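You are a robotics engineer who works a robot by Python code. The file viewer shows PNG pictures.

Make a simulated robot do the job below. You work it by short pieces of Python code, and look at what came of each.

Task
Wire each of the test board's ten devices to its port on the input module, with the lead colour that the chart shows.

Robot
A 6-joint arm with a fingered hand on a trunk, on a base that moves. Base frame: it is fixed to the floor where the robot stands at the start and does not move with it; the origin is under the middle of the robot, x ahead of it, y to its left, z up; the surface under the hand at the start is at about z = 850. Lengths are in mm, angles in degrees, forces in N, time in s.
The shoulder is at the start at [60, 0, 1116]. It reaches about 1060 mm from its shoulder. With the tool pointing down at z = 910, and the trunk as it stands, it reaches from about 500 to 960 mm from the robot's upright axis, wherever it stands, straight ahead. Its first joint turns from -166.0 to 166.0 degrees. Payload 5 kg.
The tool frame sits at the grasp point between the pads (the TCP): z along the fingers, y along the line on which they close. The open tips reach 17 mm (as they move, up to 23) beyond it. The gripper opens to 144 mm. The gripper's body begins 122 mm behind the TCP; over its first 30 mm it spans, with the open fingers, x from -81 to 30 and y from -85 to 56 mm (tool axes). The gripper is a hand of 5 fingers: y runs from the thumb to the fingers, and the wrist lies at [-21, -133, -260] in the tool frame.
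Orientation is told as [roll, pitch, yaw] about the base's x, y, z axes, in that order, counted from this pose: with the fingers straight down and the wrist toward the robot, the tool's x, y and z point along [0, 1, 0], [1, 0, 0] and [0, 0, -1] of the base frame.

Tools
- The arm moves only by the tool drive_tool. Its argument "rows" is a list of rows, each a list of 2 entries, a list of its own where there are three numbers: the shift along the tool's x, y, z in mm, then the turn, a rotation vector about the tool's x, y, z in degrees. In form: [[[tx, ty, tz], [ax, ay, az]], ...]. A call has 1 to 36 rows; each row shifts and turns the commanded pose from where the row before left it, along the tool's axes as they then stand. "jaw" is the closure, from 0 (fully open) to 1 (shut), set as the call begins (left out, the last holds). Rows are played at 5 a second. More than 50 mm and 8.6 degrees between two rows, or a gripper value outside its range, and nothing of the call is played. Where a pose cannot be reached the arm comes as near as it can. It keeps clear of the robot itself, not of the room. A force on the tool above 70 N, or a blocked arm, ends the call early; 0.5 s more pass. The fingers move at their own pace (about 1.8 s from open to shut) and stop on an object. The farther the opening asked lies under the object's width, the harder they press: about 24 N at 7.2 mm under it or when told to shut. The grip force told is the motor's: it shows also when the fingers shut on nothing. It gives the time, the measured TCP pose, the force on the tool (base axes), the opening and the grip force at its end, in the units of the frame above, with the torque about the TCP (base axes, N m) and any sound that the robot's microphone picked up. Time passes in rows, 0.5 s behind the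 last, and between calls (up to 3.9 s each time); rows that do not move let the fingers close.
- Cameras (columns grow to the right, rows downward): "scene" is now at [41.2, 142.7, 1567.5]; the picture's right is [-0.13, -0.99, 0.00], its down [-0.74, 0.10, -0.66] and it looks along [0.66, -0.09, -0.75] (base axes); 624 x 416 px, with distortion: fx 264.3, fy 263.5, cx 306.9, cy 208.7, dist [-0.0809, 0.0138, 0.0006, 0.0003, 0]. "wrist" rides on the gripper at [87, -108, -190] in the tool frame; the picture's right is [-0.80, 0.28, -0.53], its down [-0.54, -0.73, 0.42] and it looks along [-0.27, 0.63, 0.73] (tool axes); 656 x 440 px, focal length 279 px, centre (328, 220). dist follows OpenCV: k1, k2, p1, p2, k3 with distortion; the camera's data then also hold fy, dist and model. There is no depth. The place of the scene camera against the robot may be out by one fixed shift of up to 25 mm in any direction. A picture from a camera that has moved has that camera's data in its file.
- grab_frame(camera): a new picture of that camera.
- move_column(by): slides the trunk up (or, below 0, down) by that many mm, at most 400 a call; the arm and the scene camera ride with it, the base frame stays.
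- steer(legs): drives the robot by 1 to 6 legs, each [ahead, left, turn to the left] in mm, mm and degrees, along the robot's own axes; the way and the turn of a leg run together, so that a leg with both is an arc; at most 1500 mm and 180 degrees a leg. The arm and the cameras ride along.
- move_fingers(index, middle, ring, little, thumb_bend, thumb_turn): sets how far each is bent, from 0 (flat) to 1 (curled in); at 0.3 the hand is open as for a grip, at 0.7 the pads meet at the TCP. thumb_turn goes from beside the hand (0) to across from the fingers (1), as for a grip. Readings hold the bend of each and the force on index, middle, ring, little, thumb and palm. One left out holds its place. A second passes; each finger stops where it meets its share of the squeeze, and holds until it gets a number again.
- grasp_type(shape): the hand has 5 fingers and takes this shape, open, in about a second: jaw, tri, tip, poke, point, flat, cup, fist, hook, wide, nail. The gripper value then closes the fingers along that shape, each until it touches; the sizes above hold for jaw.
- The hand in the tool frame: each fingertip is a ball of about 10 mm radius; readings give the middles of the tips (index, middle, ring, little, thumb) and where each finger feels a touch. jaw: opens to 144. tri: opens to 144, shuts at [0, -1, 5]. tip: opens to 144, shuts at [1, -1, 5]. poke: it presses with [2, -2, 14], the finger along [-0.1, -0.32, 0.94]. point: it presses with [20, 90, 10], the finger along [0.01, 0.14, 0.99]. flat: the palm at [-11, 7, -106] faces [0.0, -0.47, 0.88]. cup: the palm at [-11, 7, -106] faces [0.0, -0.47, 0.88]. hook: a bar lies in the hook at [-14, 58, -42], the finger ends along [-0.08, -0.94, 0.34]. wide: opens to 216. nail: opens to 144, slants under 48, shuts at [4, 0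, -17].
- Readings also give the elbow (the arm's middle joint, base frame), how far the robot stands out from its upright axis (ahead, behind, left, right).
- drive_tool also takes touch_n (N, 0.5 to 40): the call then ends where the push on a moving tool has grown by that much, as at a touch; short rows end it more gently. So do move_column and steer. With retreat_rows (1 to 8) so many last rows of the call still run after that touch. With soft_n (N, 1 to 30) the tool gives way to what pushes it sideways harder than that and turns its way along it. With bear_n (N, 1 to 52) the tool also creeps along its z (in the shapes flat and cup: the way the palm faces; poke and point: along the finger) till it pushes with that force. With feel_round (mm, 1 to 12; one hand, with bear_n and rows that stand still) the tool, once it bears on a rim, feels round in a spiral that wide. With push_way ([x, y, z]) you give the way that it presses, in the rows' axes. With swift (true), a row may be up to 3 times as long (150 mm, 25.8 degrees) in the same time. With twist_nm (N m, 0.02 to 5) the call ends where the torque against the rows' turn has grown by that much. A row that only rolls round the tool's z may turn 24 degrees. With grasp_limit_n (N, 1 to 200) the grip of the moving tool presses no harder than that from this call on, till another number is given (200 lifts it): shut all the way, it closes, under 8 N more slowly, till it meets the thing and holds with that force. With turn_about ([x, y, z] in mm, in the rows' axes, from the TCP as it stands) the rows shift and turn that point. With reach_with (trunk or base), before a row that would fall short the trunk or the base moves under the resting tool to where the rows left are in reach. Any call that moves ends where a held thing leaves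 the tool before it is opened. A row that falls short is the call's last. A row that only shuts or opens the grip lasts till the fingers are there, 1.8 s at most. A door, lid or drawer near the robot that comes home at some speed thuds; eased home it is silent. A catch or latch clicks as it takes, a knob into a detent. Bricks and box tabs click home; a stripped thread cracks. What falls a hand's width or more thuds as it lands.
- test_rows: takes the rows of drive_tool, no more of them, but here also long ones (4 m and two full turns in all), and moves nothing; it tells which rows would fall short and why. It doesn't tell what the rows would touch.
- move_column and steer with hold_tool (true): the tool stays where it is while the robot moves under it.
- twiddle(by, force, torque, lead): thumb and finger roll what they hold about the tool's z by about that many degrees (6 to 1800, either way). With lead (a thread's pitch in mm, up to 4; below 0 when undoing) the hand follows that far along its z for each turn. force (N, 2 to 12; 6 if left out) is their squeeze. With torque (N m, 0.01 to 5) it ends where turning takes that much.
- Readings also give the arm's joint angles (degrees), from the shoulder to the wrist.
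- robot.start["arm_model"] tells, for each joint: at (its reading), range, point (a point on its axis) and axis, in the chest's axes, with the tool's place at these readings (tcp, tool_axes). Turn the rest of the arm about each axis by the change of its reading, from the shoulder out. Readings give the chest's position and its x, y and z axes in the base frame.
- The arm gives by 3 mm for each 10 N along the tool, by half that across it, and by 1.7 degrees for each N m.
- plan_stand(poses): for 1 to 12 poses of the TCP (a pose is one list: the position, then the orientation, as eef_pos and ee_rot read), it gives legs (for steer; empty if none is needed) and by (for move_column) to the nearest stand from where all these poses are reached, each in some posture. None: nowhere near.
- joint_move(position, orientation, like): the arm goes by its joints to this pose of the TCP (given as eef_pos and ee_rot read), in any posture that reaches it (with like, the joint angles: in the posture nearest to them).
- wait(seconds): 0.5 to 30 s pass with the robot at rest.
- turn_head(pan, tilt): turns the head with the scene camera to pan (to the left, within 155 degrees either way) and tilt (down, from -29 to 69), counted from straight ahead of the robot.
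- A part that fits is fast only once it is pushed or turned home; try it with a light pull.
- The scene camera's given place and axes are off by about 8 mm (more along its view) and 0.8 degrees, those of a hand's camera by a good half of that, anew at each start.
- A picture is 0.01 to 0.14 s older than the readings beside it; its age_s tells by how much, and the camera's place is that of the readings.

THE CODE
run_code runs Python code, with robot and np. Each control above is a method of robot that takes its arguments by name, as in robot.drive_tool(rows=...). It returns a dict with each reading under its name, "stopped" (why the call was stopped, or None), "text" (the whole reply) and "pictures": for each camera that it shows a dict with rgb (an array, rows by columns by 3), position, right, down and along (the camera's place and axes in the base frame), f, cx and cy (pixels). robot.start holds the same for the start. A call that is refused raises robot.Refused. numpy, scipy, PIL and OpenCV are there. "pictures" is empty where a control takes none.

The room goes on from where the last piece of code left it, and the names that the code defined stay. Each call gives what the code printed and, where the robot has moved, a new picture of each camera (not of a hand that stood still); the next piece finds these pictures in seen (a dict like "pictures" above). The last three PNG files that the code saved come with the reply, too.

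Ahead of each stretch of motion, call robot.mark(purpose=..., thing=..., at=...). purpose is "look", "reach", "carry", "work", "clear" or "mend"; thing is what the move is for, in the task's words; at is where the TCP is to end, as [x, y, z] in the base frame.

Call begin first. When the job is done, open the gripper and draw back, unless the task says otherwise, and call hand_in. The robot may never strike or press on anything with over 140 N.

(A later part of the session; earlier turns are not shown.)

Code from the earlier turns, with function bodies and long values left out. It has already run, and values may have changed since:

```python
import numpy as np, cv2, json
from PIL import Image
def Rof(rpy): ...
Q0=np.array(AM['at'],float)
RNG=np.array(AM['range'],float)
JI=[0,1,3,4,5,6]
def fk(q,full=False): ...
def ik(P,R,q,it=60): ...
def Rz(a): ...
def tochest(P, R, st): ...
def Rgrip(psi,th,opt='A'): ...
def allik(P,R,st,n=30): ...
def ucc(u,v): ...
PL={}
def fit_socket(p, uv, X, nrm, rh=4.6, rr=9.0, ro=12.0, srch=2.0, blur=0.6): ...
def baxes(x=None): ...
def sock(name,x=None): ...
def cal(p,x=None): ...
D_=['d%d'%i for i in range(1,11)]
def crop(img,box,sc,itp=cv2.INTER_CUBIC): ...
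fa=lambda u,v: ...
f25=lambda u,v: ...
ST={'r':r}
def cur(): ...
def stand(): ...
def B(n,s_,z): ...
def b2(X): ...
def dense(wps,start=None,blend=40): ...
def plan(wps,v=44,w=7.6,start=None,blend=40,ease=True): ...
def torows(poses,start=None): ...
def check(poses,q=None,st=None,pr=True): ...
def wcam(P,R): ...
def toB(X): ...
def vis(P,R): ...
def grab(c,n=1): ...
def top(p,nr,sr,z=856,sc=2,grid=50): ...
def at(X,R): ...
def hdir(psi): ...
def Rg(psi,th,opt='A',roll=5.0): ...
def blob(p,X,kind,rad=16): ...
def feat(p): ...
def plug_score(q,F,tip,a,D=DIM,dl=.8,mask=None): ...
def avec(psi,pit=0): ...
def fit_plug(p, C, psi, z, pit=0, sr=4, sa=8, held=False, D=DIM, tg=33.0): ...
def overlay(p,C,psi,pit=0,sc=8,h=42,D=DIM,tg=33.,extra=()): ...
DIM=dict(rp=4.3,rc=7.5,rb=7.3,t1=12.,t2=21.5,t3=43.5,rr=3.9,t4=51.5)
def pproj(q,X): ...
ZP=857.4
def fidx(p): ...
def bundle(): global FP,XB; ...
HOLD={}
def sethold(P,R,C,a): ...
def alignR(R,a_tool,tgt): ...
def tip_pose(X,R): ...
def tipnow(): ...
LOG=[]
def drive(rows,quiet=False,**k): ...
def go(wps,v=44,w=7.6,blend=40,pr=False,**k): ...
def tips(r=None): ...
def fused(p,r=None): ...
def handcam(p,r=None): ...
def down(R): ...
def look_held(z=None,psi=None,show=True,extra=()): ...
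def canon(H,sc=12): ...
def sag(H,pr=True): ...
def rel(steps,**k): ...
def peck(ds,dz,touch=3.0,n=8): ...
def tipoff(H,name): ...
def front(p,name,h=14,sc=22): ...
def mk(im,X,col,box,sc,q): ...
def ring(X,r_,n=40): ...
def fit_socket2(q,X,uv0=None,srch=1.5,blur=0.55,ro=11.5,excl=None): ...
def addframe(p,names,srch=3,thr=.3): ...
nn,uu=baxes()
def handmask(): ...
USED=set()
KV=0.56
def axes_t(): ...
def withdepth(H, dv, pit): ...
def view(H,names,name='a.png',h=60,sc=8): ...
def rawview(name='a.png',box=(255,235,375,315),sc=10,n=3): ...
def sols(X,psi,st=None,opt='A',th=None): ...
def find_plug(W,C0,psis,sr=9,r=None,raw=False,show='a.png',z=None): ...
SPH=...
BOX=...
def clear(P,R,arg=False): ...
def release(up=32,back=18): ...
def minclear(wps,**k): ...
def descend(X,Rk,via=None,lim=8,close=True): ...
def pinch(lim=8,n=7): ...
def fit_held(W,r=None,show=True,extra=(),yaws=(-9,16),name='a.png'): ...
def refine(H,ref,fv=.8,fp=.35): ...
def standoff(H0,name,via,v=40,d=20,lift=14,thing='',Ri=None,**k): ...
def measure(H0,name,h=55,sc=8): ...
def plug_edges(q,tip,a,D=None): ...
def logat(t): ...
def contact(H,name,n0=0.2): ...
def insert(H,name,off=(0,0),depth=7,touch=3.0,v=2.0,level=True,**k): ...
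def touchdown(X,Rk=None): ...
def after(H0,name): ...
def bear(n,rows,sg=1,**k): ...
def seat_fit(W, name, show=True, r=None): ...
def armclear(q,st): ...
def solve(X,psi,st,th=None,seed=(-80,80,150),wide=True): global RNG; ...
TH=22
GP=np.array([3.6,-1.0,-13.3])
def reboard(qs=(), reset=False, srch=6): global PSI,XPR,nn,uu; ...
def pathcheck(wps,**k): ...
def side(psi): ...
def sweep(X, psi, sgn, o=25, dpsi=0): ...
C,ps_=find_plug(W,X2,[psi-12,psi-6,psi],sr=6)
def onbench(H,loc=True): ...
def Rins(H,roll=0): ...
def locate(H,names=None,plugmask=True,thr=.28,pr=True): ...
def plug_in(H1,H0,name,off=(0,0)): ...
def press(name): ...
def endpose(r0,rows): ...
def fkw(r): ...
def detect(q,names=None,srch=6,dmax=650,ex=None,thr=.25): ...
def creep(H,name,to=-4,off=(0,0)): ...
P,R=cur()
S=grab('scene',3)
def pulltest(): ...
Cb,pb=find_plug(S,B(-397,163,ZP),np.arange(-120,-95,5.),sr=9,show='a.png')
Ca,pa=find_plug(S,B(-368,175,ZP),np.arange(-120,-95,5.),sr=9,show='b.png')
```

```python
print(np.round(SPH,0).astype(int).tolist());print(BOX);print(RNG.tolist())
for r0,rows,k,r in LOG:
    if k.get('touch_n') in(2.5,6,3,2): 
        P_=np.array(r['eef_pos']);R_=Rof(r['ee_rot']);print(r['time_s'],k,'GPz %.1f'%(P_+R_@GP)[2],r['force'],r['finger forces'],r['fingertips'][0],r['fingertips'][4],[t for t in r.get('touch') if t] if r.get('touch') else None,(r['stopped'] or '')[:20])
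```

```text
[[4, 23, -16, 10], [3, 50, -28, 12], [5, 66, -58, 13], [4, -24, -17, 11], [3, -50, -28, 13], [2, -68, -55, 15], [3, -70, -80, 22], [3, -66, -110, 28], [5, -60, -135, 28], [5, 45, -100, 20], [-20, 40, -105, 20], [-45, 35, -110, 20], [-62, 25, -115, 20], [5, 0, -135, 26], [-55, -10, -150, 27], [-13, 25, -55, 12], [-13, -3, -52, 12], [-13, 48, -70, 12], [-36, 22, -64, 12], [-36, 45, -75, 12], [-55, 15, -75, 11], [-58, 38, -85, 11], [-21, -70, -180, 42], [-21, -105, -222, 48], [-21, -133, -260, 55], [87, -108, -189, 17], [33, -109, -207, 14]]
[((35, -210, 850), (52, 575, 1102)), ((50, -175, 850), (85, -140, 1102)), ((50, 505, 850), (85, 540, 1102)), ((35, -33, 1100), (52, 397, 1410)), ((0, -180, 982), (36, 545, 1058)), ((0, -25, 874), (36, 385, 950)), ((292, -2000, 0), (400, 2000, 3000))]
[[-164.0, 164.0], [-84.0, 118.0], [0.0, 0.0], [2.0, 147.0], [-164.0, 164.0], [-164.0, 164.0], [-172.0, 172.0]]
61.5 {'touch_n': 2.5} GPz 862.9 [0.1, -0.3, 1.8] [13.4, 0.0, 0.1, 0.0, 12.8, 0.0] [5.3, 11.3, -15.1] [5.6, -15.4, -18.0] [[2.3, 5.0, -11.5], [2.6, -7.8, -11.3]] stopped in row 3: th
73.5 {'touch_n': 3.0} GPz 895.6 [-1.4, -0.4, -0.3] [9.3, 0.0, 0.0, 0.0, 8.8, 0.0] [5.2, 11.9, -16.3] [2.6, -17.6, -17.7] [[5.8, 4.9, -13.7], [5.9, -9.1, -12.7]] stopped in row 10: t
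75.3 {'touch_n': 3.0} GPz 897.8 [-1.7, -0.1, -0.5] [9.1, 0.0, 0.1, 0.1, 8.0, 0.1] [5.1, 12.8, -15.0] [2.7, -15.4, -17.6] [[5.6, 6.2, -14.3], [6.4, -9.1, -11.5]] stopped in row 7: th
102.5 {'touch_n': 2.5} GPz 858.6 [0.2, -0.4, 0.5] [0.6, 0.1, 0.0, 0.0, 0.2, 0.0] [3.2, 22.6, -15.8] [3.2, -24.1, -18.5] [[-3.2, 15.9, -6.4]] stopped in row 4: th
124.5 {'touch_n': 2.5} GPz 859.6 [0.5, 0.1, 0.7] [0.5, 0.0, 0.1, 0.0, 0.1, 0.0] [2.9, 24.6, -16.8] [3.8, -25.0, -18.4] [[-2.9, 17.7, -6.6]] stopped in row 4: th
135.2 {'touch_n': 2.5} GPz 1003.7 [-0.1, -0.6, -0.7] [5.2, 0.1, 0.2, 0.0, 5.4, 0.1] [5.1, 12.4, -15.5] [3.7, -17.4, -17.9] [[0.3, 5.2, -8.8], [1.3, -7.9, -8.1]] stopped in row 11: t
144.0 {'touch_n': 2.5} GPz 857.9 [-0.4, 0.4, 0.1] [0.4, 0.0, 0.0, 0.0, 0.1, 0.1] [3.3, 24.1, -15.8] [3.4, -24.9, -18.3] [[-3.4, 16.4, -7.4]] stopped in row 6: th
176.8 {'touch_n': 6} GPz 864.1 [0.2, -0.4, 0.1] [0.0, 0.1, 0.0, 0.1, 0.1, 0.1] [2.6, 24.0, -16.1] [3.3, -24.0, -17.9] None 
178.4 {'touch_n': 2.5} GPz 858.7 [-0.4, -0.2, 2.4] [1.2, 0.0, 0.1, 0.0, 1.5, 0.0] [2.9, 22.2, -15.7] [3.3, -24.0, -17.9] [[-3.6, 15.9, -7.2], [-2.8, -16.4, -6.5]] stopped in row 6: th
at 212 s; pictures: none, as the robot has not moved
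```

```python
st=stand();print(st)
for nm,X,ps in[('start',Ca+side(pa)*9+[0,0,11],-114),('swept',Ca+side(pa)*37,-114),('swept',Ca+side(pa)*37,-108),('swept',Ca+side(pa)*37,-102)]:
    for dx,dy in[(0,0),(-60,0),(0,-60),(-60,-60),(0,60)]:
        s2=list(st);s2[0]+=dx;s2[1]+=dy;q,e,sv,c=solve(X,ps,s2,seed=(-65,110,140));print(nm,ps,(dx,dy),np.round(q[JI]).astype(int).tolist(),'%.4f %.2f'%(e,sv))
```

```text
(3.0, 662.9, np.float64(5.779578141738932), 1116.9)
start -114 (0, 0) [44, 72, 39, -73, 129, 129] 0.0000 0.12
start -114 (-60, 0) [41, 88, 8, -84, 150, 114] 0.1646 0.06
start -114 (0, -60) [40, 62, 56, -65, 120, 141] 0.0002 0.20
start -114 (-60, -60) [37, 78, 26, -81, 144, 121] 0.0000 0.06
start -114 (0, 60) [47, 82, 19, -78, 137, 119] 0.0890 0.04
swept -114 (0, 0) [43, 85, 15, -83, 144, 115] 0.1165 0.03
swept -114 (-60, 0) [41, 87, 10, -75, 143, 124] 0.2621 0.08
swept -114 (0, -60) [40, 70, 43, -70, 128, 134] 0.0001 0.14
swept -114 (-60, -60) [37, 89, 12, -85, 149, 115] 0.1603 0.03
swept -114 (0, 60) [47, 82, 19, -72, 132, 125] 0.1947 0.04
swept -108 (0, 0) [43, 78, 29, -77, 131, 121] 0.0001 0.08
swept -108 (-60, 0) [40, 82, 19, -72, 133, 125] 0.1794 0.04
swept -108 (0, -60) [39, 66, 50, -67, 120, 136] 0.0000 0.18
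swept -108 (-60, -60) [36, 86, 14, -84, 145, 115] 0.1450 0.03
swept -108 (0, 60) [46, 83, 19, -76, 131, 119] 0.1212 0.05
swept -102 (0, 0) [42, 71, 41, -72, 119, 127] 0.0002 0.14
swept -102 (-60, 0) [39, 83, 19, -77, 132, 119] 0.1059 0.04
swept -102 (0, -60) [38, 63, 57, -66, 113, 138] 0.0001 0.21
swept -102 (-60, -60) [36, 78, 27, -78, 133, 121] 0.0002 0.07
swept -102 (0, 60) [45, 83, 19, -79, 129, 114] 0.0540 0.05
at 212 s; pictures: none, as the robot has not moved
```

```python
def solveR(X,R,st,seed):
    p,r_=tochest(*at(X,R),st);q=Q0.copy();q[0]=-np.degrees(np.arctan2(p[1],p[0]));q[1]=45;q[3]=85;q[4:]=seed
    return ik(p,r_,q,40)
def scan(T,xs,ys,hs=(None,),n=8):
    out=[]
    for x in xs:
        for y in ys:
            for h in hs:
                s2=(x,y,st[2] if h is None else h,st[3]);res=[solveR(X,R,s2,sd) for X,R,sd in T]
                mg=min(min((RNG[JI,1]-q[JI]).min(),(q[JI]-RNG[JI,0]).min()) for q,e,sv in res);ok=max(e for q,e,sv in res)<1e-3
                ac=min(armclear(q,s2) for q,e,sv in res)
                if ok: out.append((round(min(min(sv for q,e,sv in res),mg/60),3),x,y,s2[2],round(mg),round(ac),[np.round(q[JI]).astype(int).tolist() for q,e,sv in res]))
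    out.sort(key=lambda o:-o[0])
    for o in out[:n]: print(o)
    return out
G=lambda ps,ro=0:Rg(ps,TH,roll=ro)
T=[(Ca+side(pa)*9+[0,0,11],G(-116),(-65,110,140)),(Ca+side(pa)*37,G(-116),(-65,110,140)),(Ca+side(pa)*37,G(-102),(-65,110,140)),(sock('p3')-nn*22,G(3,18),(-26,48,66)),(sock('d1')-nn*22,G(3),(-26,48,66)),(sock('p4')-nn*22,G(3,18),(-26,48,66)),(B(-154,143,ZP),G(-16),(-26,48,66))]
o=scan(T,[-30,0,30],[440,480,520,560,600,640])
```

```text
(np.float64(0.249), 30, 520, np.float64(5.779578141738932), 17, 66, [[36, 51, 76, -55, 110, 155], [35, 57, 68, -57, 114, 152], [33, 52, 78, -59, 103, 151], [23, 44, 80, -33, 39, 87], [-5, 32, 89, -68, 65, 116], [27, 47, 76, -30, 40, 81], [23, 39, 101, -80, 47, 139]])
(np.float64(0.236), 0, 480, np.float64(5.779578141738932), 16, 66, [[31, 53, 74, -54, 113, 156], [31, 58, 65, -57, 118, 153], [29, 53, 75, -58, 107, 151], [19, 47, 75, -35, 43, 89], [-8, 38, 79, -68, 71, 113], [22, 49, 71, -33, 44, 84], [18, 42, 97, -77, 51, 137]])
(np.float64(0.219), 30, 560, np.float64(5.779578141738932), 22, 66, [[38, 55, 70, -58, 113, 150], [38, 60, 61, -61, 117, 147], [36, 55, 72, -61, 105, 146], [27, 46, 76, -30, 40, 81], [-2, 31, 90, -68, 62, 115], [30, 49, 71, -28, 41, 75], [27, 41, 98, -80, 44, 136]])
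(np.float64(0.217), -30, 440, np.float64(5.779578141738932), 15, 66, [[27, 54, 71, -53, 117, 157], [27, 60, 61, -57, 122, 153], [24, 55, 71, -58, 111, 152], [15, 51, 69, -37, 48, 91], [-11, 45, 68, -68, 77, 109], [19, 53, 65, -35, 48, 86], [13, 44, 91, -75, 55, 135]])
(np.float64(0.217), 30, 480, np.float64(5.779578141738932), 13, 66, [[32, 49, 82, -52, 108, 159], [32, 54, 74, -54, 112, 156], [30, 49, 82, -56, 102, 154], [20, 43, 83, -36, 39, 92], [-9, 33, 87, -68, 69, 117], [23, 45, 79, -33, 40, 86], [19, 38, 103, -80, 49, 141]])
(np.float64(0.208), 0, 520, np.float64(5.779578141738932), 20, 66, [[34, 55, 69, -57, 115, 152], [34, 62, 59, -60, 121, 148], [32, 56, 70, -61, 108, 147], [23, 49, 72, -33, 43, 84], [-5, 36, 82, -68, 67, 113], [26, 52, 67, -30, 45, 78], [22, 43, 94, -77, 49, 135]])
(np.float64(0.195), 0, 440, np.float64(5.779578141738932), 12, 66, [[28, 50, 79, -51, 111, 160], [28, 55, 70, -53, 115, 157], [25, 51, 79, -56, 106, 155], [16, 46, 77, -37, 43, 94], [-12, 40, 76, -68, 75, 113], [19, 48, 74, -35, 44, 89], [14, 41, 98, -77, 53, 139]])
(np.float64(0.19), -30, 480, np.float64(5.779578141738932), 19, 66, [[30, 57, 66, -57, 119, 153], [30, 63, 55, -60, 125, 148], [28, 58, 66, -60, 112, 148], [19, 52, 66, -35, 48, 86], [-8, 43, 71, -67, 73, 109], [22, 55, 62, -33, 49, 81], [17, 45, 90, -75, 53, 133]])
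at 212 s; pictures: none, as the robot has not moved
```

```python
PL['Y1a']=(Ca,pa);PL['Y1b']=(Cb,pb)
def prestand(pose,new):
    # the pose as it must be now so that it is right after the base has gone to new=(x,y,heading)
    r=ST['r'];x,y,h=r['robot x, y, heading'];M=Rz(h-new[2]);return (np.array([x,y,0])+M@(pose[0]-np.array([new[0],new[1],0])),M@pose[1])
def leg(new):
    x,y,h=ST['r']['robot x, y, heading'];d=Rz(-h)@np.array([new[0]-x,new[1]-y,0]);t=np.radians(new[2]-h)
    if abs(t)>1e-3:
        A=np.array([[np.sin(t),-(1-np.cos(t))],[1-np.cos(t),np.sin(t)]])/t;d[:2]=np.linalg.solve(A,d[:2])
    return [round(d[0],1),round(d[1],1),round(new[2]-h,1)]
new=(22,495,5.5);hov=at(Ca+side(pa)*9+[0,0,42],G(pa-1));h0=prestand(hov,new)
P,R=cur();w0=[(P+[0,0,32*.55]-nn*18*.25,R),(P+[0,0,32]-nn*18,R)]
mid=at(B(-130,30,945),G(-15,8))
print(pathcheck(w0+[mid,h0],blend=30),b2(h0[0]),leg(new))
```

```text
n 18 end q [33.0, 47.0, 79.0, -55.0, 113.0, 155.0] max err 0.0002 min sv 0.25 max dq 16.3 qmin [24.0, 35.0, 62.0, -63.0, 45.0, 65.0] qmax [33.0, 52.0, 90.0, -26.0, 113.0, 155.0]
clear [18, 51, 79, 103, 116, 119, 123, 128, 135, 143, 143, 139, 136, 134, 135, 139, 145, 149]
18.378847264411995 [-369.1    1.1  885.7] [np.float64(4.5), np.float64(-172.8), -0.1]
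at 212 s; pictures: none, as the robot has not moved
```

```python
w0=release()
robot.mark(purpose='reach',thing='yellow lead',at=hov[0].tolist())
r=go(w0+[mid,h0],blend=30)
def steer(new):
    r=robot.steer(legs=[[float(x) for x in leg(new)]]);ST['r']=r;print('t',r['time_s'],r['robot x, y, heading'],r['stopped'],r['force']);return r
steer(new)
W=grab('wrist',2);S=grab('scene',2)
reboard([S],reset=True)
C,ps=find_plug(W,PL['Y1a'][0],np.arange(-125,-100,5.));C2,ps2=find_plug(W,PL['Y1b'][0],np.arange(-125,-100,5.),show='b.png');print(np.linalg.norm(C-C2));tips()
```

```text
t 218.6 rot [22.4, -0.2, 154.2] F [0.0, 0.0, 0.7] Fm None M [0.02, -0.02, 0.0] w 25.8 g 0.0 ff [0.0, 0.0] stop  []
t 220.3 [21.4, 497.3, 5.4] None [-0.5, 1.1, 0.6]
Traceback (most recent call last):
  File "code106", line 9, in <module>
    reboard([S],reset=True)
    ~~~~~~~^^^^^^^^^^^^^^^^
  File "code77", line 17, in reboard
    qc=cal(q);ob=detect(qc,srch=srch,ex=HM if 'dist' not in q else None,dmax=650 if 'dist' not in q else 1300);print('seen',[n for n,_ in ob])
                 ~~~~~~^^^^^^^^^^^^^^^^^^^^^^^^^^^^^^^^^^^^^^^^^^^^^^^^^^^^^^^^^^^^^^^^^^^^^^^^^^^^^^^^^^^^^^^
  File "code86", line 4, in detect
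    for nm in names or [n for n in P_+D_ if n not in USED]:
                                   ~~^~~
numpy._core._exceptions._UFuncNoLoopError: ufunc 'add' did not contain a loop with signature matching types (dtype('float64'), dtype('<U3')) -> None
at 220 s; pictures: scene, wrist
```

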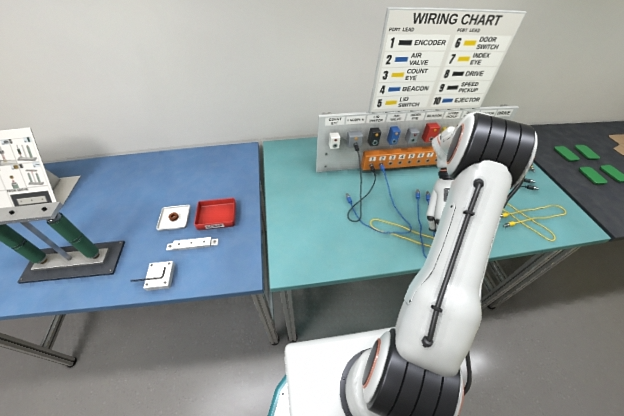

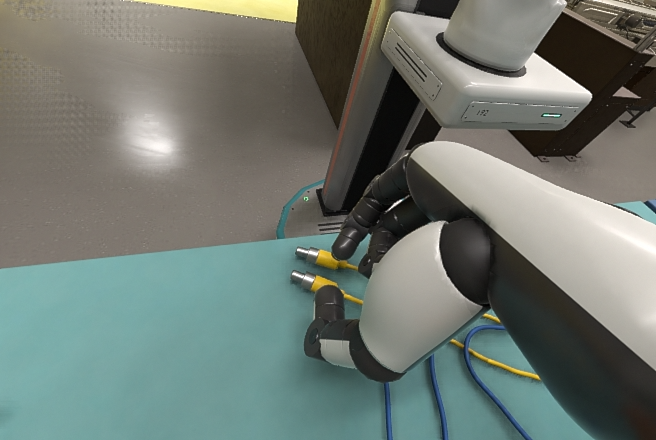

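```python
P_=['p%d'%i for i in range(1,11)];print(D_)
import dis,types,builtins
def gl(co):
    s=set(i.argval for i in dis.get_instructions(co) if i.opname=='LOAD_GLOBAL')
    for c in co.co_consts:
        if isinstance(c,types.CodeType): s|=gl(c)
    return s
used=set()
for k_,v_ in list(globals().items()):
    if isinstance(v_,types.FunctionType) and v_.__code__.co_filename.startswith('code'): used|=gl(v_.__code__)
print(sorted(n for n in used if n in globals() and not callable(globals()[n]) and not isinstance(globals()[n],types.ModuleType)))
reboard([S],reset=True)
C,ps=find_plug(W,PL['Y1a'][0],np.arange(-125,-100,5.));C2,ps2=find_plug(W,PL['Y1b'][0],np.arange(-125,-100,5.),show='b.png');print(np.linalg.norm(C-C2));tips()
Image.fromarray(top(S,(-460,60),(-300,560),sc=1.5)).save('c.png')
```

```text
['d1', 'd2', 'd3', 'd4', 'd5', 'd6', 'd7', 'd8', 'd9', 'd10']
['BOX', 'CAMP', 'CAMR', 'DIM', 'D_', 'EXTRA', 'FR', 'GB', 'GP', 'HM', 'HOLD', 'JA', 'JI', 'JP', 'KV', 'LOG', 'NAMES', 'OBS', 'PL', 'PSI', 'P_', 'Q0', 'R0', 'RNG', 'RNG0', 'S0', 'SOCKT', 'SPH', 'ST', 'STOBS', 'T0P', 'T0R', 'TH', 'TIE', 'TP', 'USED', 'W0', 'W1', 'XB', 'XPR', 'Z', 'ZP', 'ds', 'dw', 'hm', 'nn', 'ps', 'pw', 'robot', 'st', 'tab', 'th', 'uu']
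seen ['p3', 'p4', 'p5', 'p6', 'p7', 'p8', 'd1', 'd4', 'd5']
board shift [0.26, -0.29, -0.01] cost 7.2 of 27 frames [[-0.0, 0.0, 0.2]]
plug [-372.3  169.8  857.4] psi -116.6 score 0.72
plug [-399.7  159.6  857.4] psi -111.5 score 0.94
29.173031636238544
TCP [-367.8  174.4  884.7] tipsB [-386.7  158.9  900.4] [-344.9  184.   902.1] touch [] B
at 220 s; pictures: a.png, b.png, c.png
```

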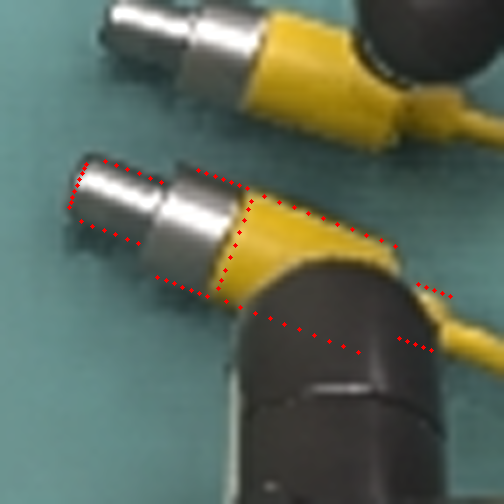

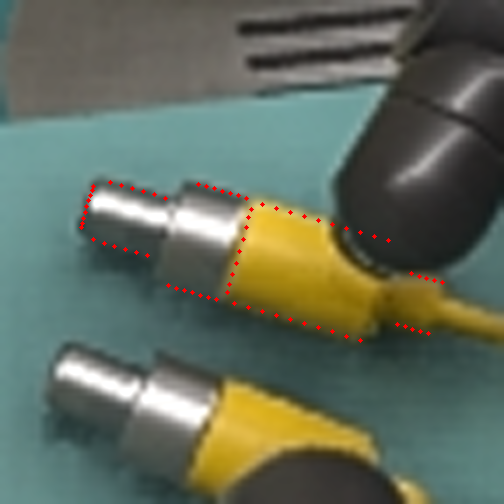

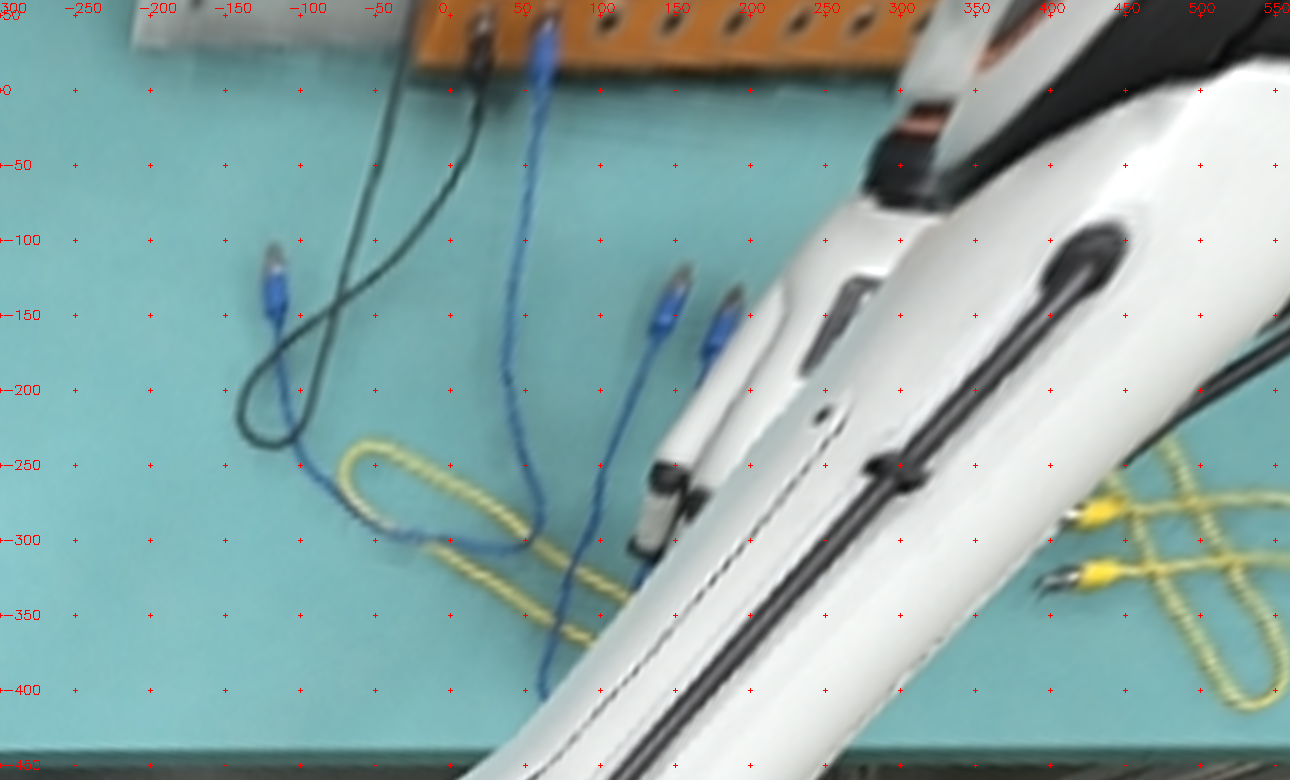

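```python
for k_,v_ in list(globals().items()):
    if isinstance(v_,types.FunctionType) and v_.__code__.co_filename.startswith('code'):
        x_=gl(v_.__code__)&{'ps','st','th','ds','dw','hm','pw','tab'}
        if x_: print(k_,x_)
Image.fromarray(crop(W['rgb'],(360,290,560,440),6)).save('a.png')
Image.fromarray(crop(S['rgb'],(340,180,450,270),11)).save('b.png')
```

```text
res {'dw', 'ds', 'ps', 'th', 'tab', 'pw'}
vis {'hm'}
scan {'st'}
at 220 s; pictures: a.png, b.png
```

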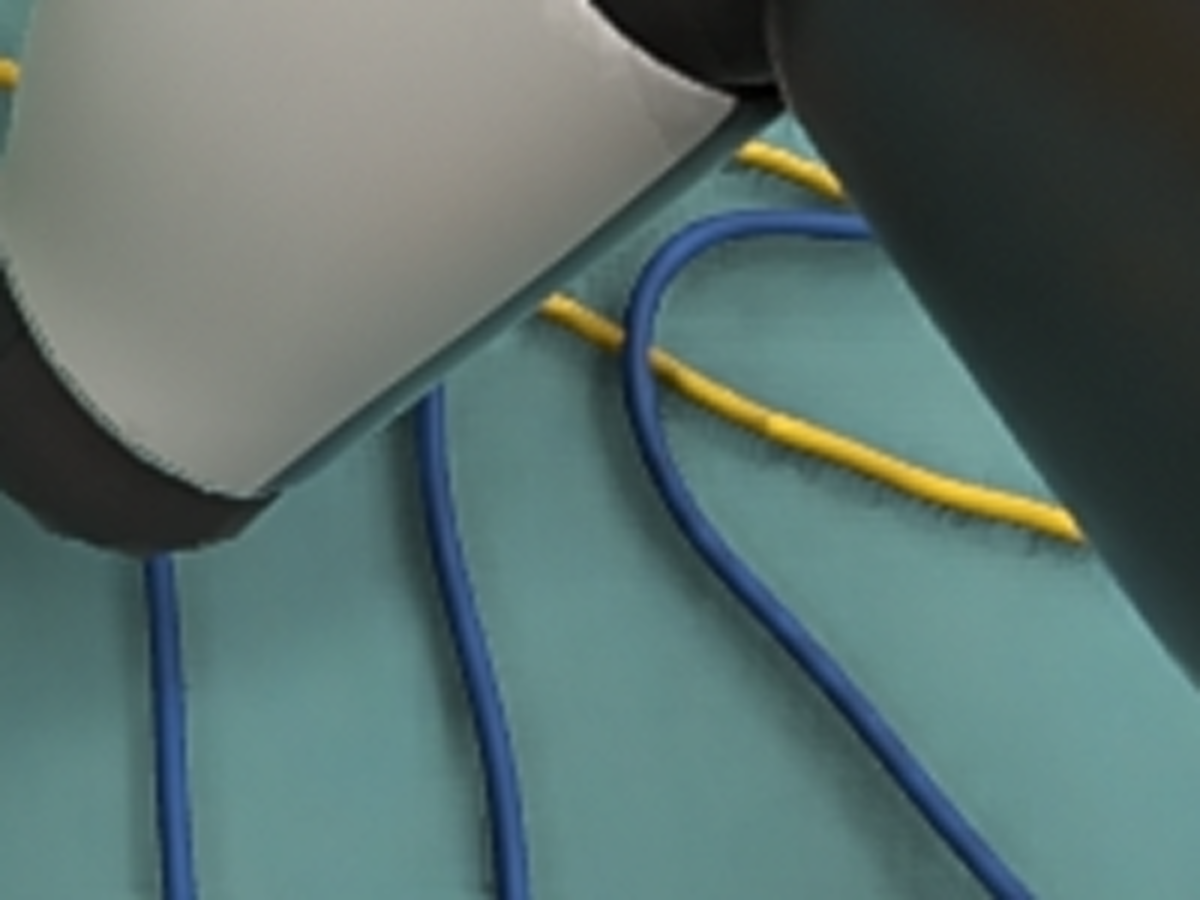

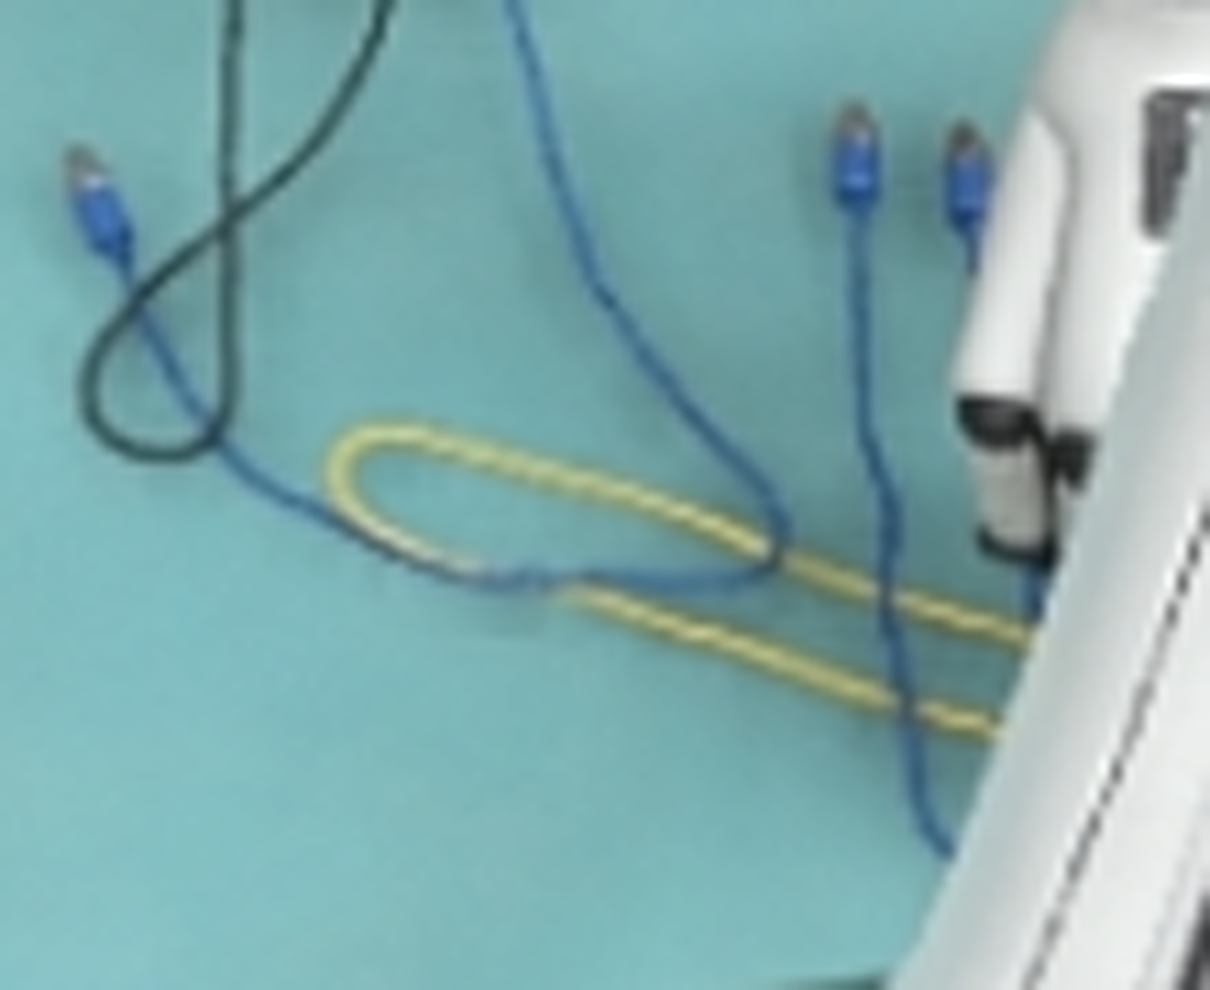

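```python
def sweep(X,psi,sgn,sp=42,dpsi=0,via=()):
    o=max(12,67-sp);Rk=G(psi);Re=G(psi+dpsi);aw=-side(psi)*sgn;h=lambda x,m:max(m,(64.6-sp-x)*.41)
    o1=4 if sp>36 else 5.5
    wps=list(via)+[at(X+aw*(o1-1)+[0,0,h(o1,11)+6],Rk),at(X+aw*o1+[0,0,h(o1,10.5)],Rk),at(X+aw*13+[0,0,h(13,8.5)],Rk),at(X+aw*(13+(o-13)*.6)+[0,0,5.8],Re),at(X+aw*o+[0,0,4.5],Re)]
    c=min(min(clear(*p),armclear(x[0],stand())) for pp in [plan(wps,v=7,blend=4)] for p,x in zip(pp,check(pp,pr=False)));print('clear %.0f'%c);assert c>3
    r=go(wps,v=8,blend=4,touch_n=6);tips();return X+aw*(o-6)
robot.mark(purpose='reach',thing='yellow lead',at=at(C+side(ps)*32,G(ps))[0].tolist())
Cn=sweep(C,ps-1,-1,sp=29,dpsi=7)
W=grab('wrist',2);C,ps=find_plug(W,Cn,np.arange(-130,-85,5.));print(b2(Cn))
```

```text
clear 118
t 223.3 rot [21.9, -0.5, 159.3] F [0.2, 0.2, 0.0] Fm None M [-0.02, 0.03, -0.01] w 26.0 g 0.0 ff [0.1, 0.0] stop  []
TCP [-341.   191.2  847. ] tipsB [-361.3  177.7  862.8] [-317.3  198.7  864.3] touch [] B
plug [-346.7  186.6  857.4] psi -95.5 score 0.95
[-345.4  187.1  857.4]
at 224 s; pictures: scene, wrist, a.png
```

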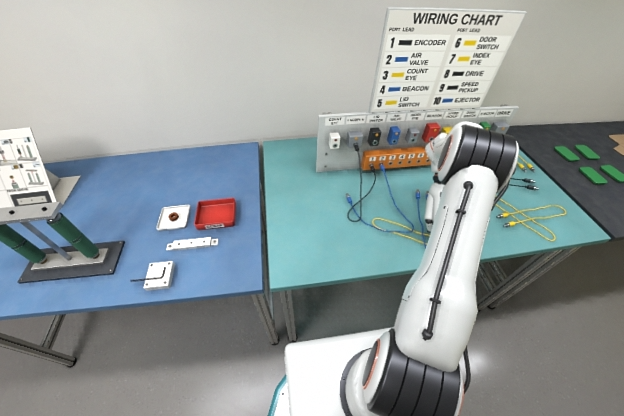

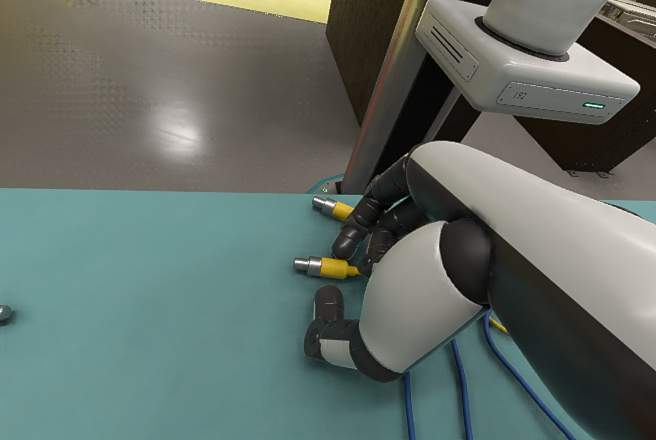

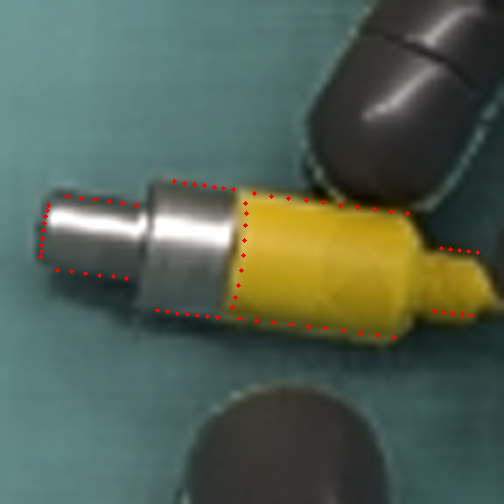

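```python
touchdown(C+side(ps)*5.5,G(ps))
r=pinch(8,7)
H0=onbench(fit_held(grab('wrist',2)),loc=False)
```

```text
t 230.3 rot [21.9, 0.4, 174.6] F [-0.5, 0.4, 1.0] Fm None M [-0.02, 0.01, -0.01] w 25.9 g 0.0 ff [0.4, 0.0] stop stopped in row 5: the force on the tool changed by as much as was aske []
TCP [-343.8  189.5  844.9] tipsB [-365.6  181.8  860.8] [-318.6  190.5  862.5] touch [[-2.8, 15.5, -7.2]] B [-358.1  181.4  850.4]
t 232.8 rot [21.9, 0.5, 174.6] F [0.5, 0.1, 4.0] Fm [0.4, 0.33, 2.6] M [-0.02, -0.01, -0.02] w 9.2 g 8.2 ff [7.8, 7.1] stop  []
TCP [-343.   188.2  844.1] tipsB [-355.1  184.8  860.6] [-325.2  186.9  862.1] touch [[2.0, 7.0, -12.8], [3.1, -8.7, -15.2]] B [-349.5  184.   856.7] [-334.1  187.   859.4]
held: fwd 0.9 left 0.71 yaw 5.6 (tip left 3.93) score 0.70
on bench: dv -0.65 pit -0.02
at 233 s; pictures: scene, wrist, a.png
```

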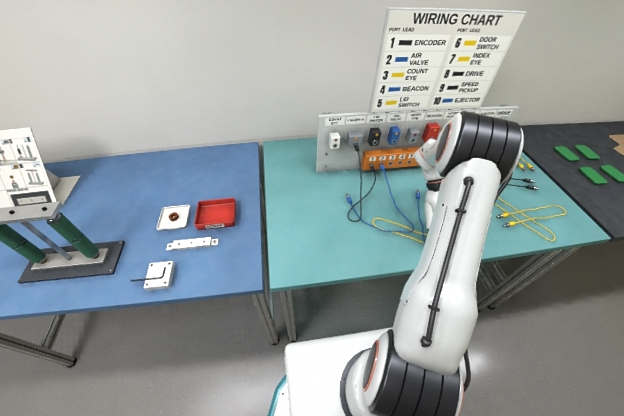

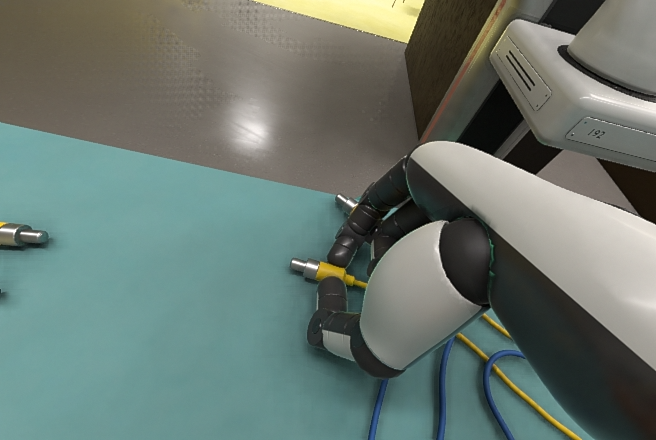

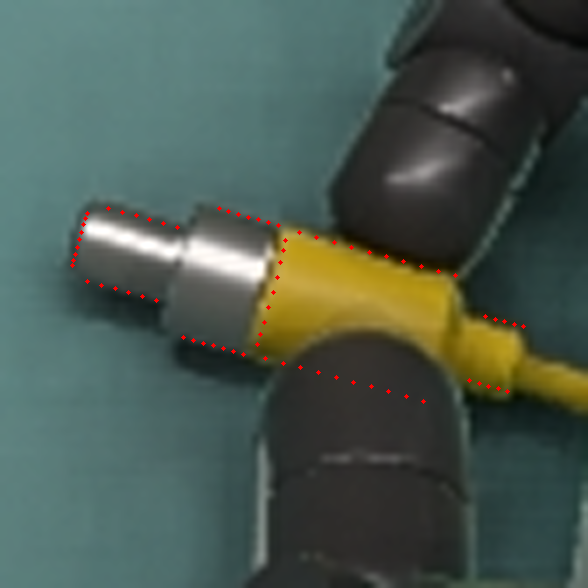

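```python
def carry(H0,name,via,roll=0,v=40,d=12,lift=14,thing='',lim=None,w=7.6):
    HOLD['c'],HOLD['a']=H0['c'],H0['a'];P,R=cur();Ri=Rins(H0,roll);S_=sock(name)
    wps=([(P+[0,0,lift],R)] if lift else [])+[tip_pose(x[0],x[1]) if isinstance(x,tuple) else tip_pose(x,Ri) for x in via]+[tip_pose(S_-nn*(d+42),Ri),tip_pose(S_-nn*(d+14),Ri)]
    pp=plan(wps,v,w,blend=24);pp+=[tip_pose(S_-nn*(d+x),Ri) for x in(7,2.5,0)]
    o=check(pp);assert max(x[1] for x in o)<2e-3,'unreachable';c=min(min(clear(*p),armclear(x[0],stand())) for p,x in zip(pp,o));print('clearance %.1f'%c);assert c>3
    robot.mark(purpose='carry',thing=thing,at=pp[-1][0].tolist());rows=torows(pp);k={} if lim is None else dict(grasp_limit_n=lim,jaw=1.0)
    while rows:
        r=drive(rows[:36],**k);rows=rows[36:]
        if r['stopped']: break
    AIM['p']=pp[-1];tips();H1=measure(H0,name);print('reading-aim',np.round(b2(cur()[0])-b2(pp[-1][0]),2));return H1
AIM={}
H1=carry(H0,'p3',[(B(-255,190,888),G(-62,4))],roll=18,thing='yellow lead to port 3')
```

```text
n 18 end q [20.0, 42.0, 84.0, -37.0, 42.0, 93.0] max err 0.0001 min sv 0.26 max dq 9.8 qmin [20.0, 33.0, 84.0, -63.0, 38.0, 93.0] qmax [29.0, 46.0, 100.0, -37.0, 97.0, 151.0]
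clearance 33.7
t 237.1 rot [20.0, 17.7, -90.7] F [0.0, -0.4, 0.0] Fm None M [0.03, -0.01, 0.03] w 5.6 g 3.9 ff [3.8, 3.4] stop  []
TCP [-45.   77.8 879.4] tipsB [-48.3  93.4 889.5] [-47.8  66.3 901.9] touch [[1.1, 5.6, -10.9], [1.2, -8.2, -10.2]] B [-48.5  86.  887.8] [-46.8  72.8 891.4]
held: fwd 2.1 left 3.93 yaw -0.3 (tip left 3.73) score 0.71
no sockets
dv -5.39 pit 3.00 tip [-11.2   1.1  -6.1]
reading-aim [-0.6  0.5 -3.1]
at 238 s; pictures: scene, wrist, a.png
```

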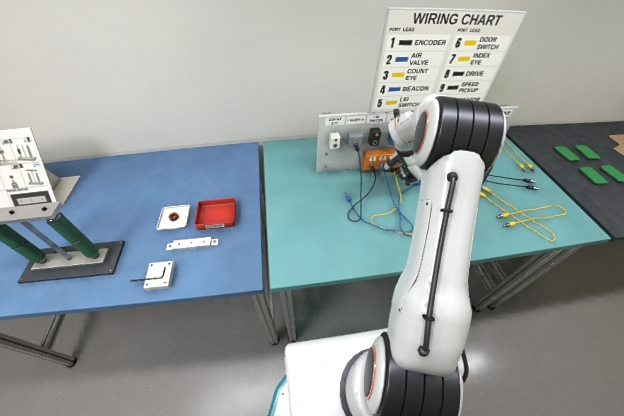

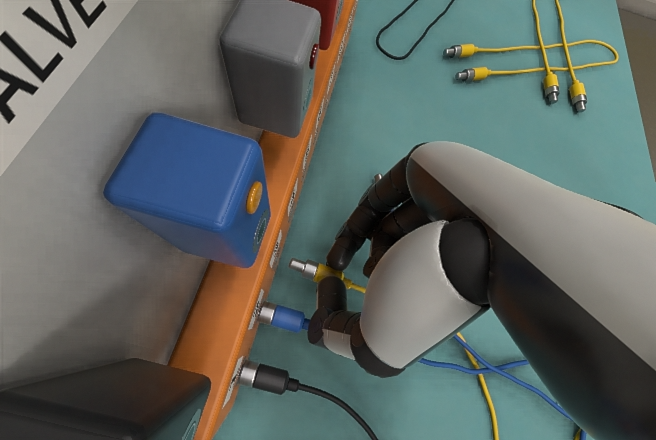

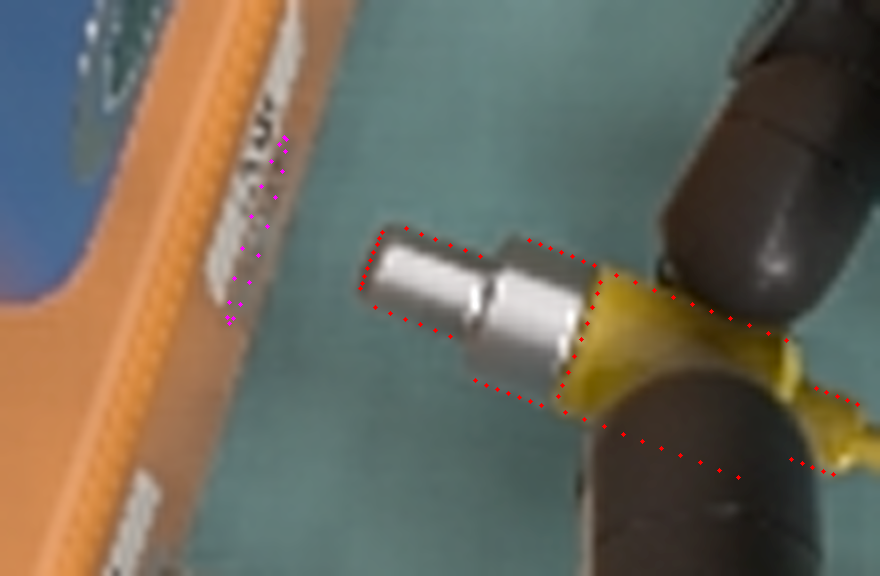

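```python
print(DIM,KV)
from scipy.ndimage import map_coordinates
def unwrap(q,T,a,ts,phs,r=7.4):
    v=q['position']-(T-22*a);v-=a*(v@a);v/=np.linalg.norm(v);l=np.cross(v,a)
    X=T[None,None]-ts[None,:,None]*a+r*(np.cos(phs)[:,None,None]*v+np.sin(phs)[:,None,None]*l);uv=pproj(q,X.reshape(-1,3))
    return np.stack([map_coordinates(q['rgb'][...,c].astype(float),[uv[:,1],uv[:,0]],order=3).reshape(X.shape[:2]) for c in range(3)],-1)
ims=[]
for H in(H0,H1):
    q=cal(H['q']);a=H['R']@H['a'];T_=H['P']+H['R']@H['c']+33*a
    U=unwrap(q,T_,a,np.arange(6,30,.05),np.arcsin(np.linspace(-.95,.95,280)));ims.append(np.clip(U,0,255))
    ch=(U[...,0]+U[...,1])/2-U[...,2];ims.append(np.clip(ch[...,None].repeat(3,-1)*2+40,0,255))
Image.fromarray(np.vstack([np.hstack(ims[:2]),np.hstack(ims[2:])]).astype(np.uint8)).save('a.png')
S=grab('scene',6);Image.fromarray(crop(S['rgb'],(370,148,420,188),20)).save('b.png')
```

```text
{'rp': 4.2, 'rc': 7.4, 'rb': 7.2, 't1': 12.5, 't2': 22.0, 't3': 44.0, 'rr': 3.7, 't4': 52.0} 0.56
at 238 s; pictures: a.png, b.png
```

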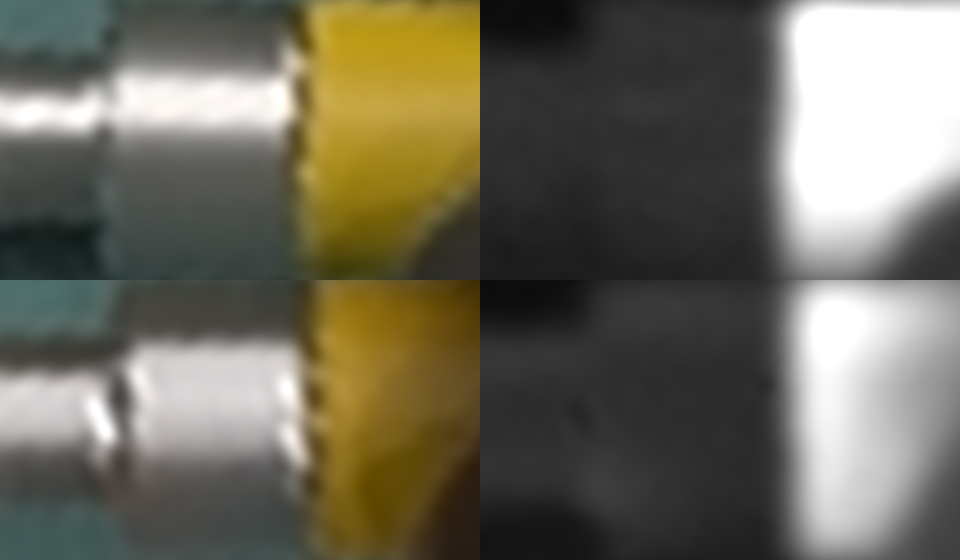

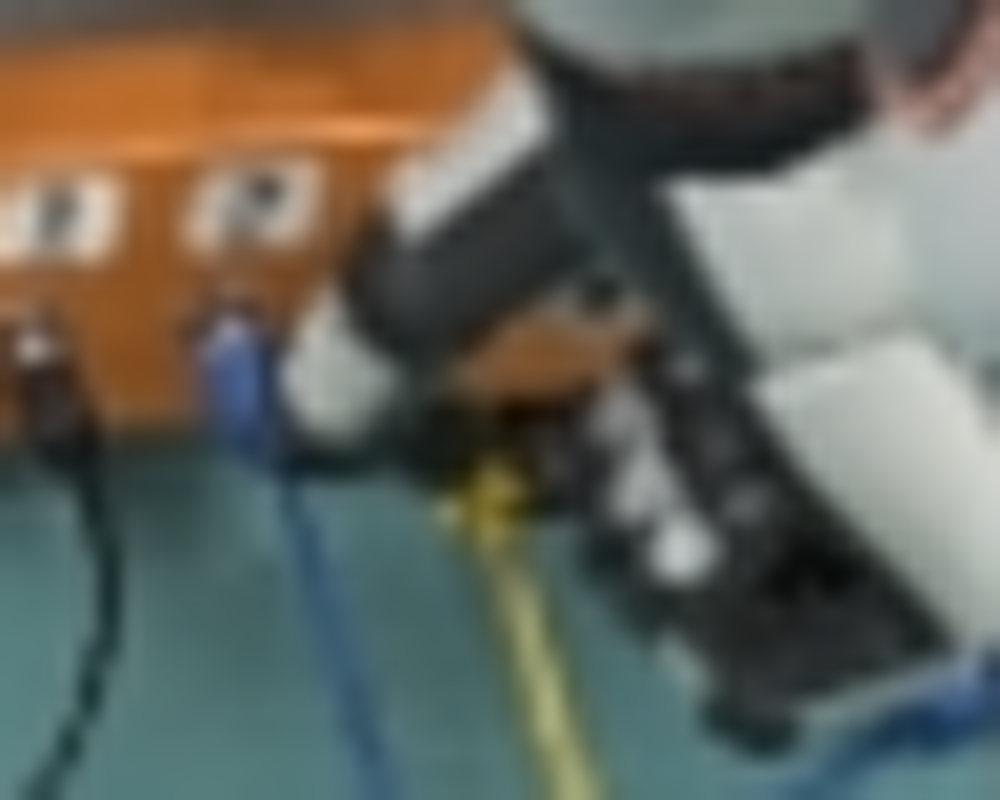

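```python
def arcfit(q,T,a,col='y',pr=True):
    ts=np.arange(16,28,.05);sn=np.linspace(-.8,.8,33);U=unwrap(q,T,a,ts,np.arcsin(sn))
    ch=(U[...,0]+U[...,1])/2-U[...,2] if col=='y' else (U[...,2]-(U[...,0]+U[...,1])/2 if col=='b' else -U.mean(-1))
    g=np.gradient(ch,axis=1);te=[]
    for row,gr in zip(ch,g):
        i=60+np.argmax(gr[60:180]);lo=row[max(0,i-50):i-30].mean();hi=row[i+30:i+44].mean();m=(lo+hi)/2
        j=i-25+np.argmax(row[i-25:i+25]>m);te.append(ts[j-1]+.05*(m-row[j-1])/(row[j]-row[j-1]+1e-9))
    te=np.array(te);A=np.c_[np.ones(len(sn)),np.sqrt(1-sn**2)*7.4,sn*7.4];x=np.linalg.lstsq(A,te,rcond=None)[0]
    if pr: print('t0 %.2f toward-cam %.1f deg, in-image %.1f deg, rms %.3f'%(x[0]+7.4*x[1],np.degrees(x[1]),np.degrees(x[2]),np.std(te-A@x)))
    return x
for H in(H0,H1):
    q=cal(H['q']);a=H['R']@H['a'];arcfit(q,H['P']+H['R']@H['c']+33*a,a)
q=cal(handcam(W,[l[3] for l in LOG if l[2].get('touch_n')==6][-1])[0]);arcfit(q,C+33*hdir(ps),hdir(ps))
for i in range(3):
    H=refine(fit_held(grab('wrist',4),show=False),H0);q=cal(H['q']);a=H['R']@H['a'];arcfit(q,H['P']+H['R']@H['c']+33*a,a)
for i in range(4):
    r=robot.grab_frame(camera='wrist');print([ (k_,r[k_]) for k_ in('touch','width','fingertips','eef_pos') if k_ in r])
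```

```text
t0 21.12 toward-cam -3.9 deg, in-image -1.2 deg, rms 0.045
t0 21.64 toward-cam -2.1 deg, in-image 1.0 deg, rms 0.049
t0 21.08 toward-cam -2.9 deg, in-image -1.0 deg, rms 0.043
held: fwd 2.1 left 3.92 yaw -0.3 (tip left 3.73) score 0.71
t0 21.63 toward-cam -2.3 deg, in-image 1.0 deg, rms 0.047
held: fwd 2.1 left 3.92 yaw -0.3 (tip left 3.74) score 0.71
t0 21.63 toward-cam -2.8 deg, in-image 1.1 deg, rms 0.043
held: fwd 2.1 left 3.92 yaw -0.3 (tip left 3.72) score 0.71
t0 21.62 toward-cam -2.7 deg, in-image 1.1 deg, rms 0.042
[]
[]
[]
[]
at 238 s; pictures: none, as the robot has not moved
```

```python
def arcH(H,col,pr=True):
    q=cal(H['q']);a=H['R']@H['a'];return np.degrees(arcfit(q,H['P']+H['R']@H['c']+33*a,a,col,pr)[1])
def measure2(H0,name,col,h=55,sc=8,wt=.75):
    y=H0['x'][2];H=refine(locate(fit_held(grab('wrist',5),show=False,yaws=(min(y,4)-9,max(y,4)+8))),H0)
    if 'bias' not in H0: H0['bias']=.5*arcH(H0,col)+.5*BIAS[col]
    d=arcH(H,col)-H0['bias'];H=withdepth(H,H['dv'],H['pit']+wt*.88*d)
    print('dv %.2f pit %.2f (arc %+.1f)'%(H['dv'],H['pit'],d),'tip',tipoff(H,name),'w',ST['r']['width']);view(H,[name],h=h,sc=sc);return H
BIAS={'y':-3.0}
H1=measure2(H0,'p3','y')
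for nm in('p1','p2'): seat_fit(H1['W'],nm)
```

```text
held: fwd 2.1 left 3.93 yaw -0.3 (tip left 3.74) score 0.71
no sockets
t0 21.12 toward-cam -3.9 deg, in-image -1.2 deg, rms 0.045
t0 21.65 toward-cam -2.4 deg, in-image 1.0 deg, rms 0.046
dv -5.39 pit 3.67 (arc +1.0) tip [-11.2   1.1  -5.7] w 5.6
seat: depth 10.8 nose-left -0.4 shift 0.2 score 0.30
seat: depth 11.0 nose-left -0.9 shift 0.1 score 0.42
at 238 s; pictures: a.png
```

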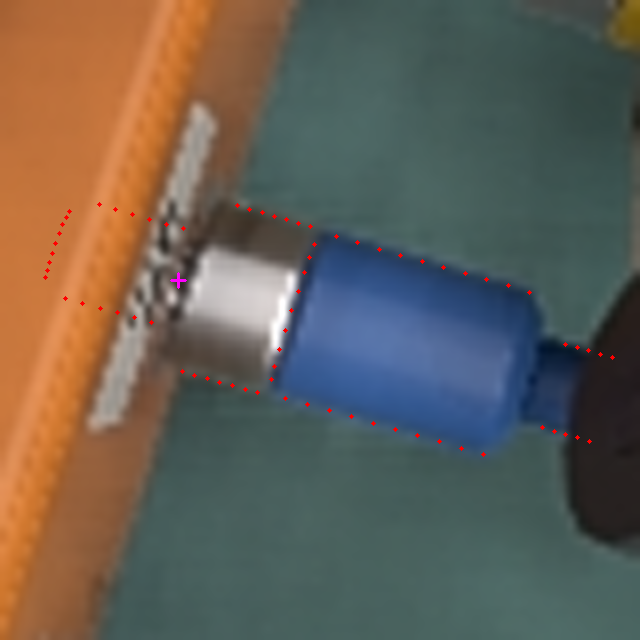

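```python
HOLD['c'],HOLD['a']=H1['c'],H1['a'];Ri=alignR(H1['R'],H1['a'],nn);print('clear at 6 deep',clear(*tip_pose(sock('p3')+nn*6,Ri),arg=True))
aim=creep(H1,'p3',to=-5);tips();H2=measure2(H0,'p3','y');print('reading-aim',np.round(b2(H2['P'])-b2(aim[0]),2))
```

```text
clear at 6 deep (18.0, (np.int64(5), np.int64(3)))
TCP [-39.3  79.6 887.1] tipsB [-41.   95.5 897.3] [-42.3  68.4 909.7] touch [[1.9, 4.6, -10.9], [1.1, -6.9, -10.6]] B [-41.1  87.2 896.1] [-41.4  76.1 899.1]
held: fwd 2.0 left 3.88 yaw -0.3 (tip left 3.69) score 0.71
no sockets
t0 21.47 toward-cam -3.8 deg, in-image -1.3 deg, rms 0.057
dv -5.32 pit 2.76 (arc -0.4) tip [-5.6  0.   0.3] w 5.6
reading-aim [-0.4 -0.3  0.8]
at 240 s; pictures: scene, wrist, a.png
```

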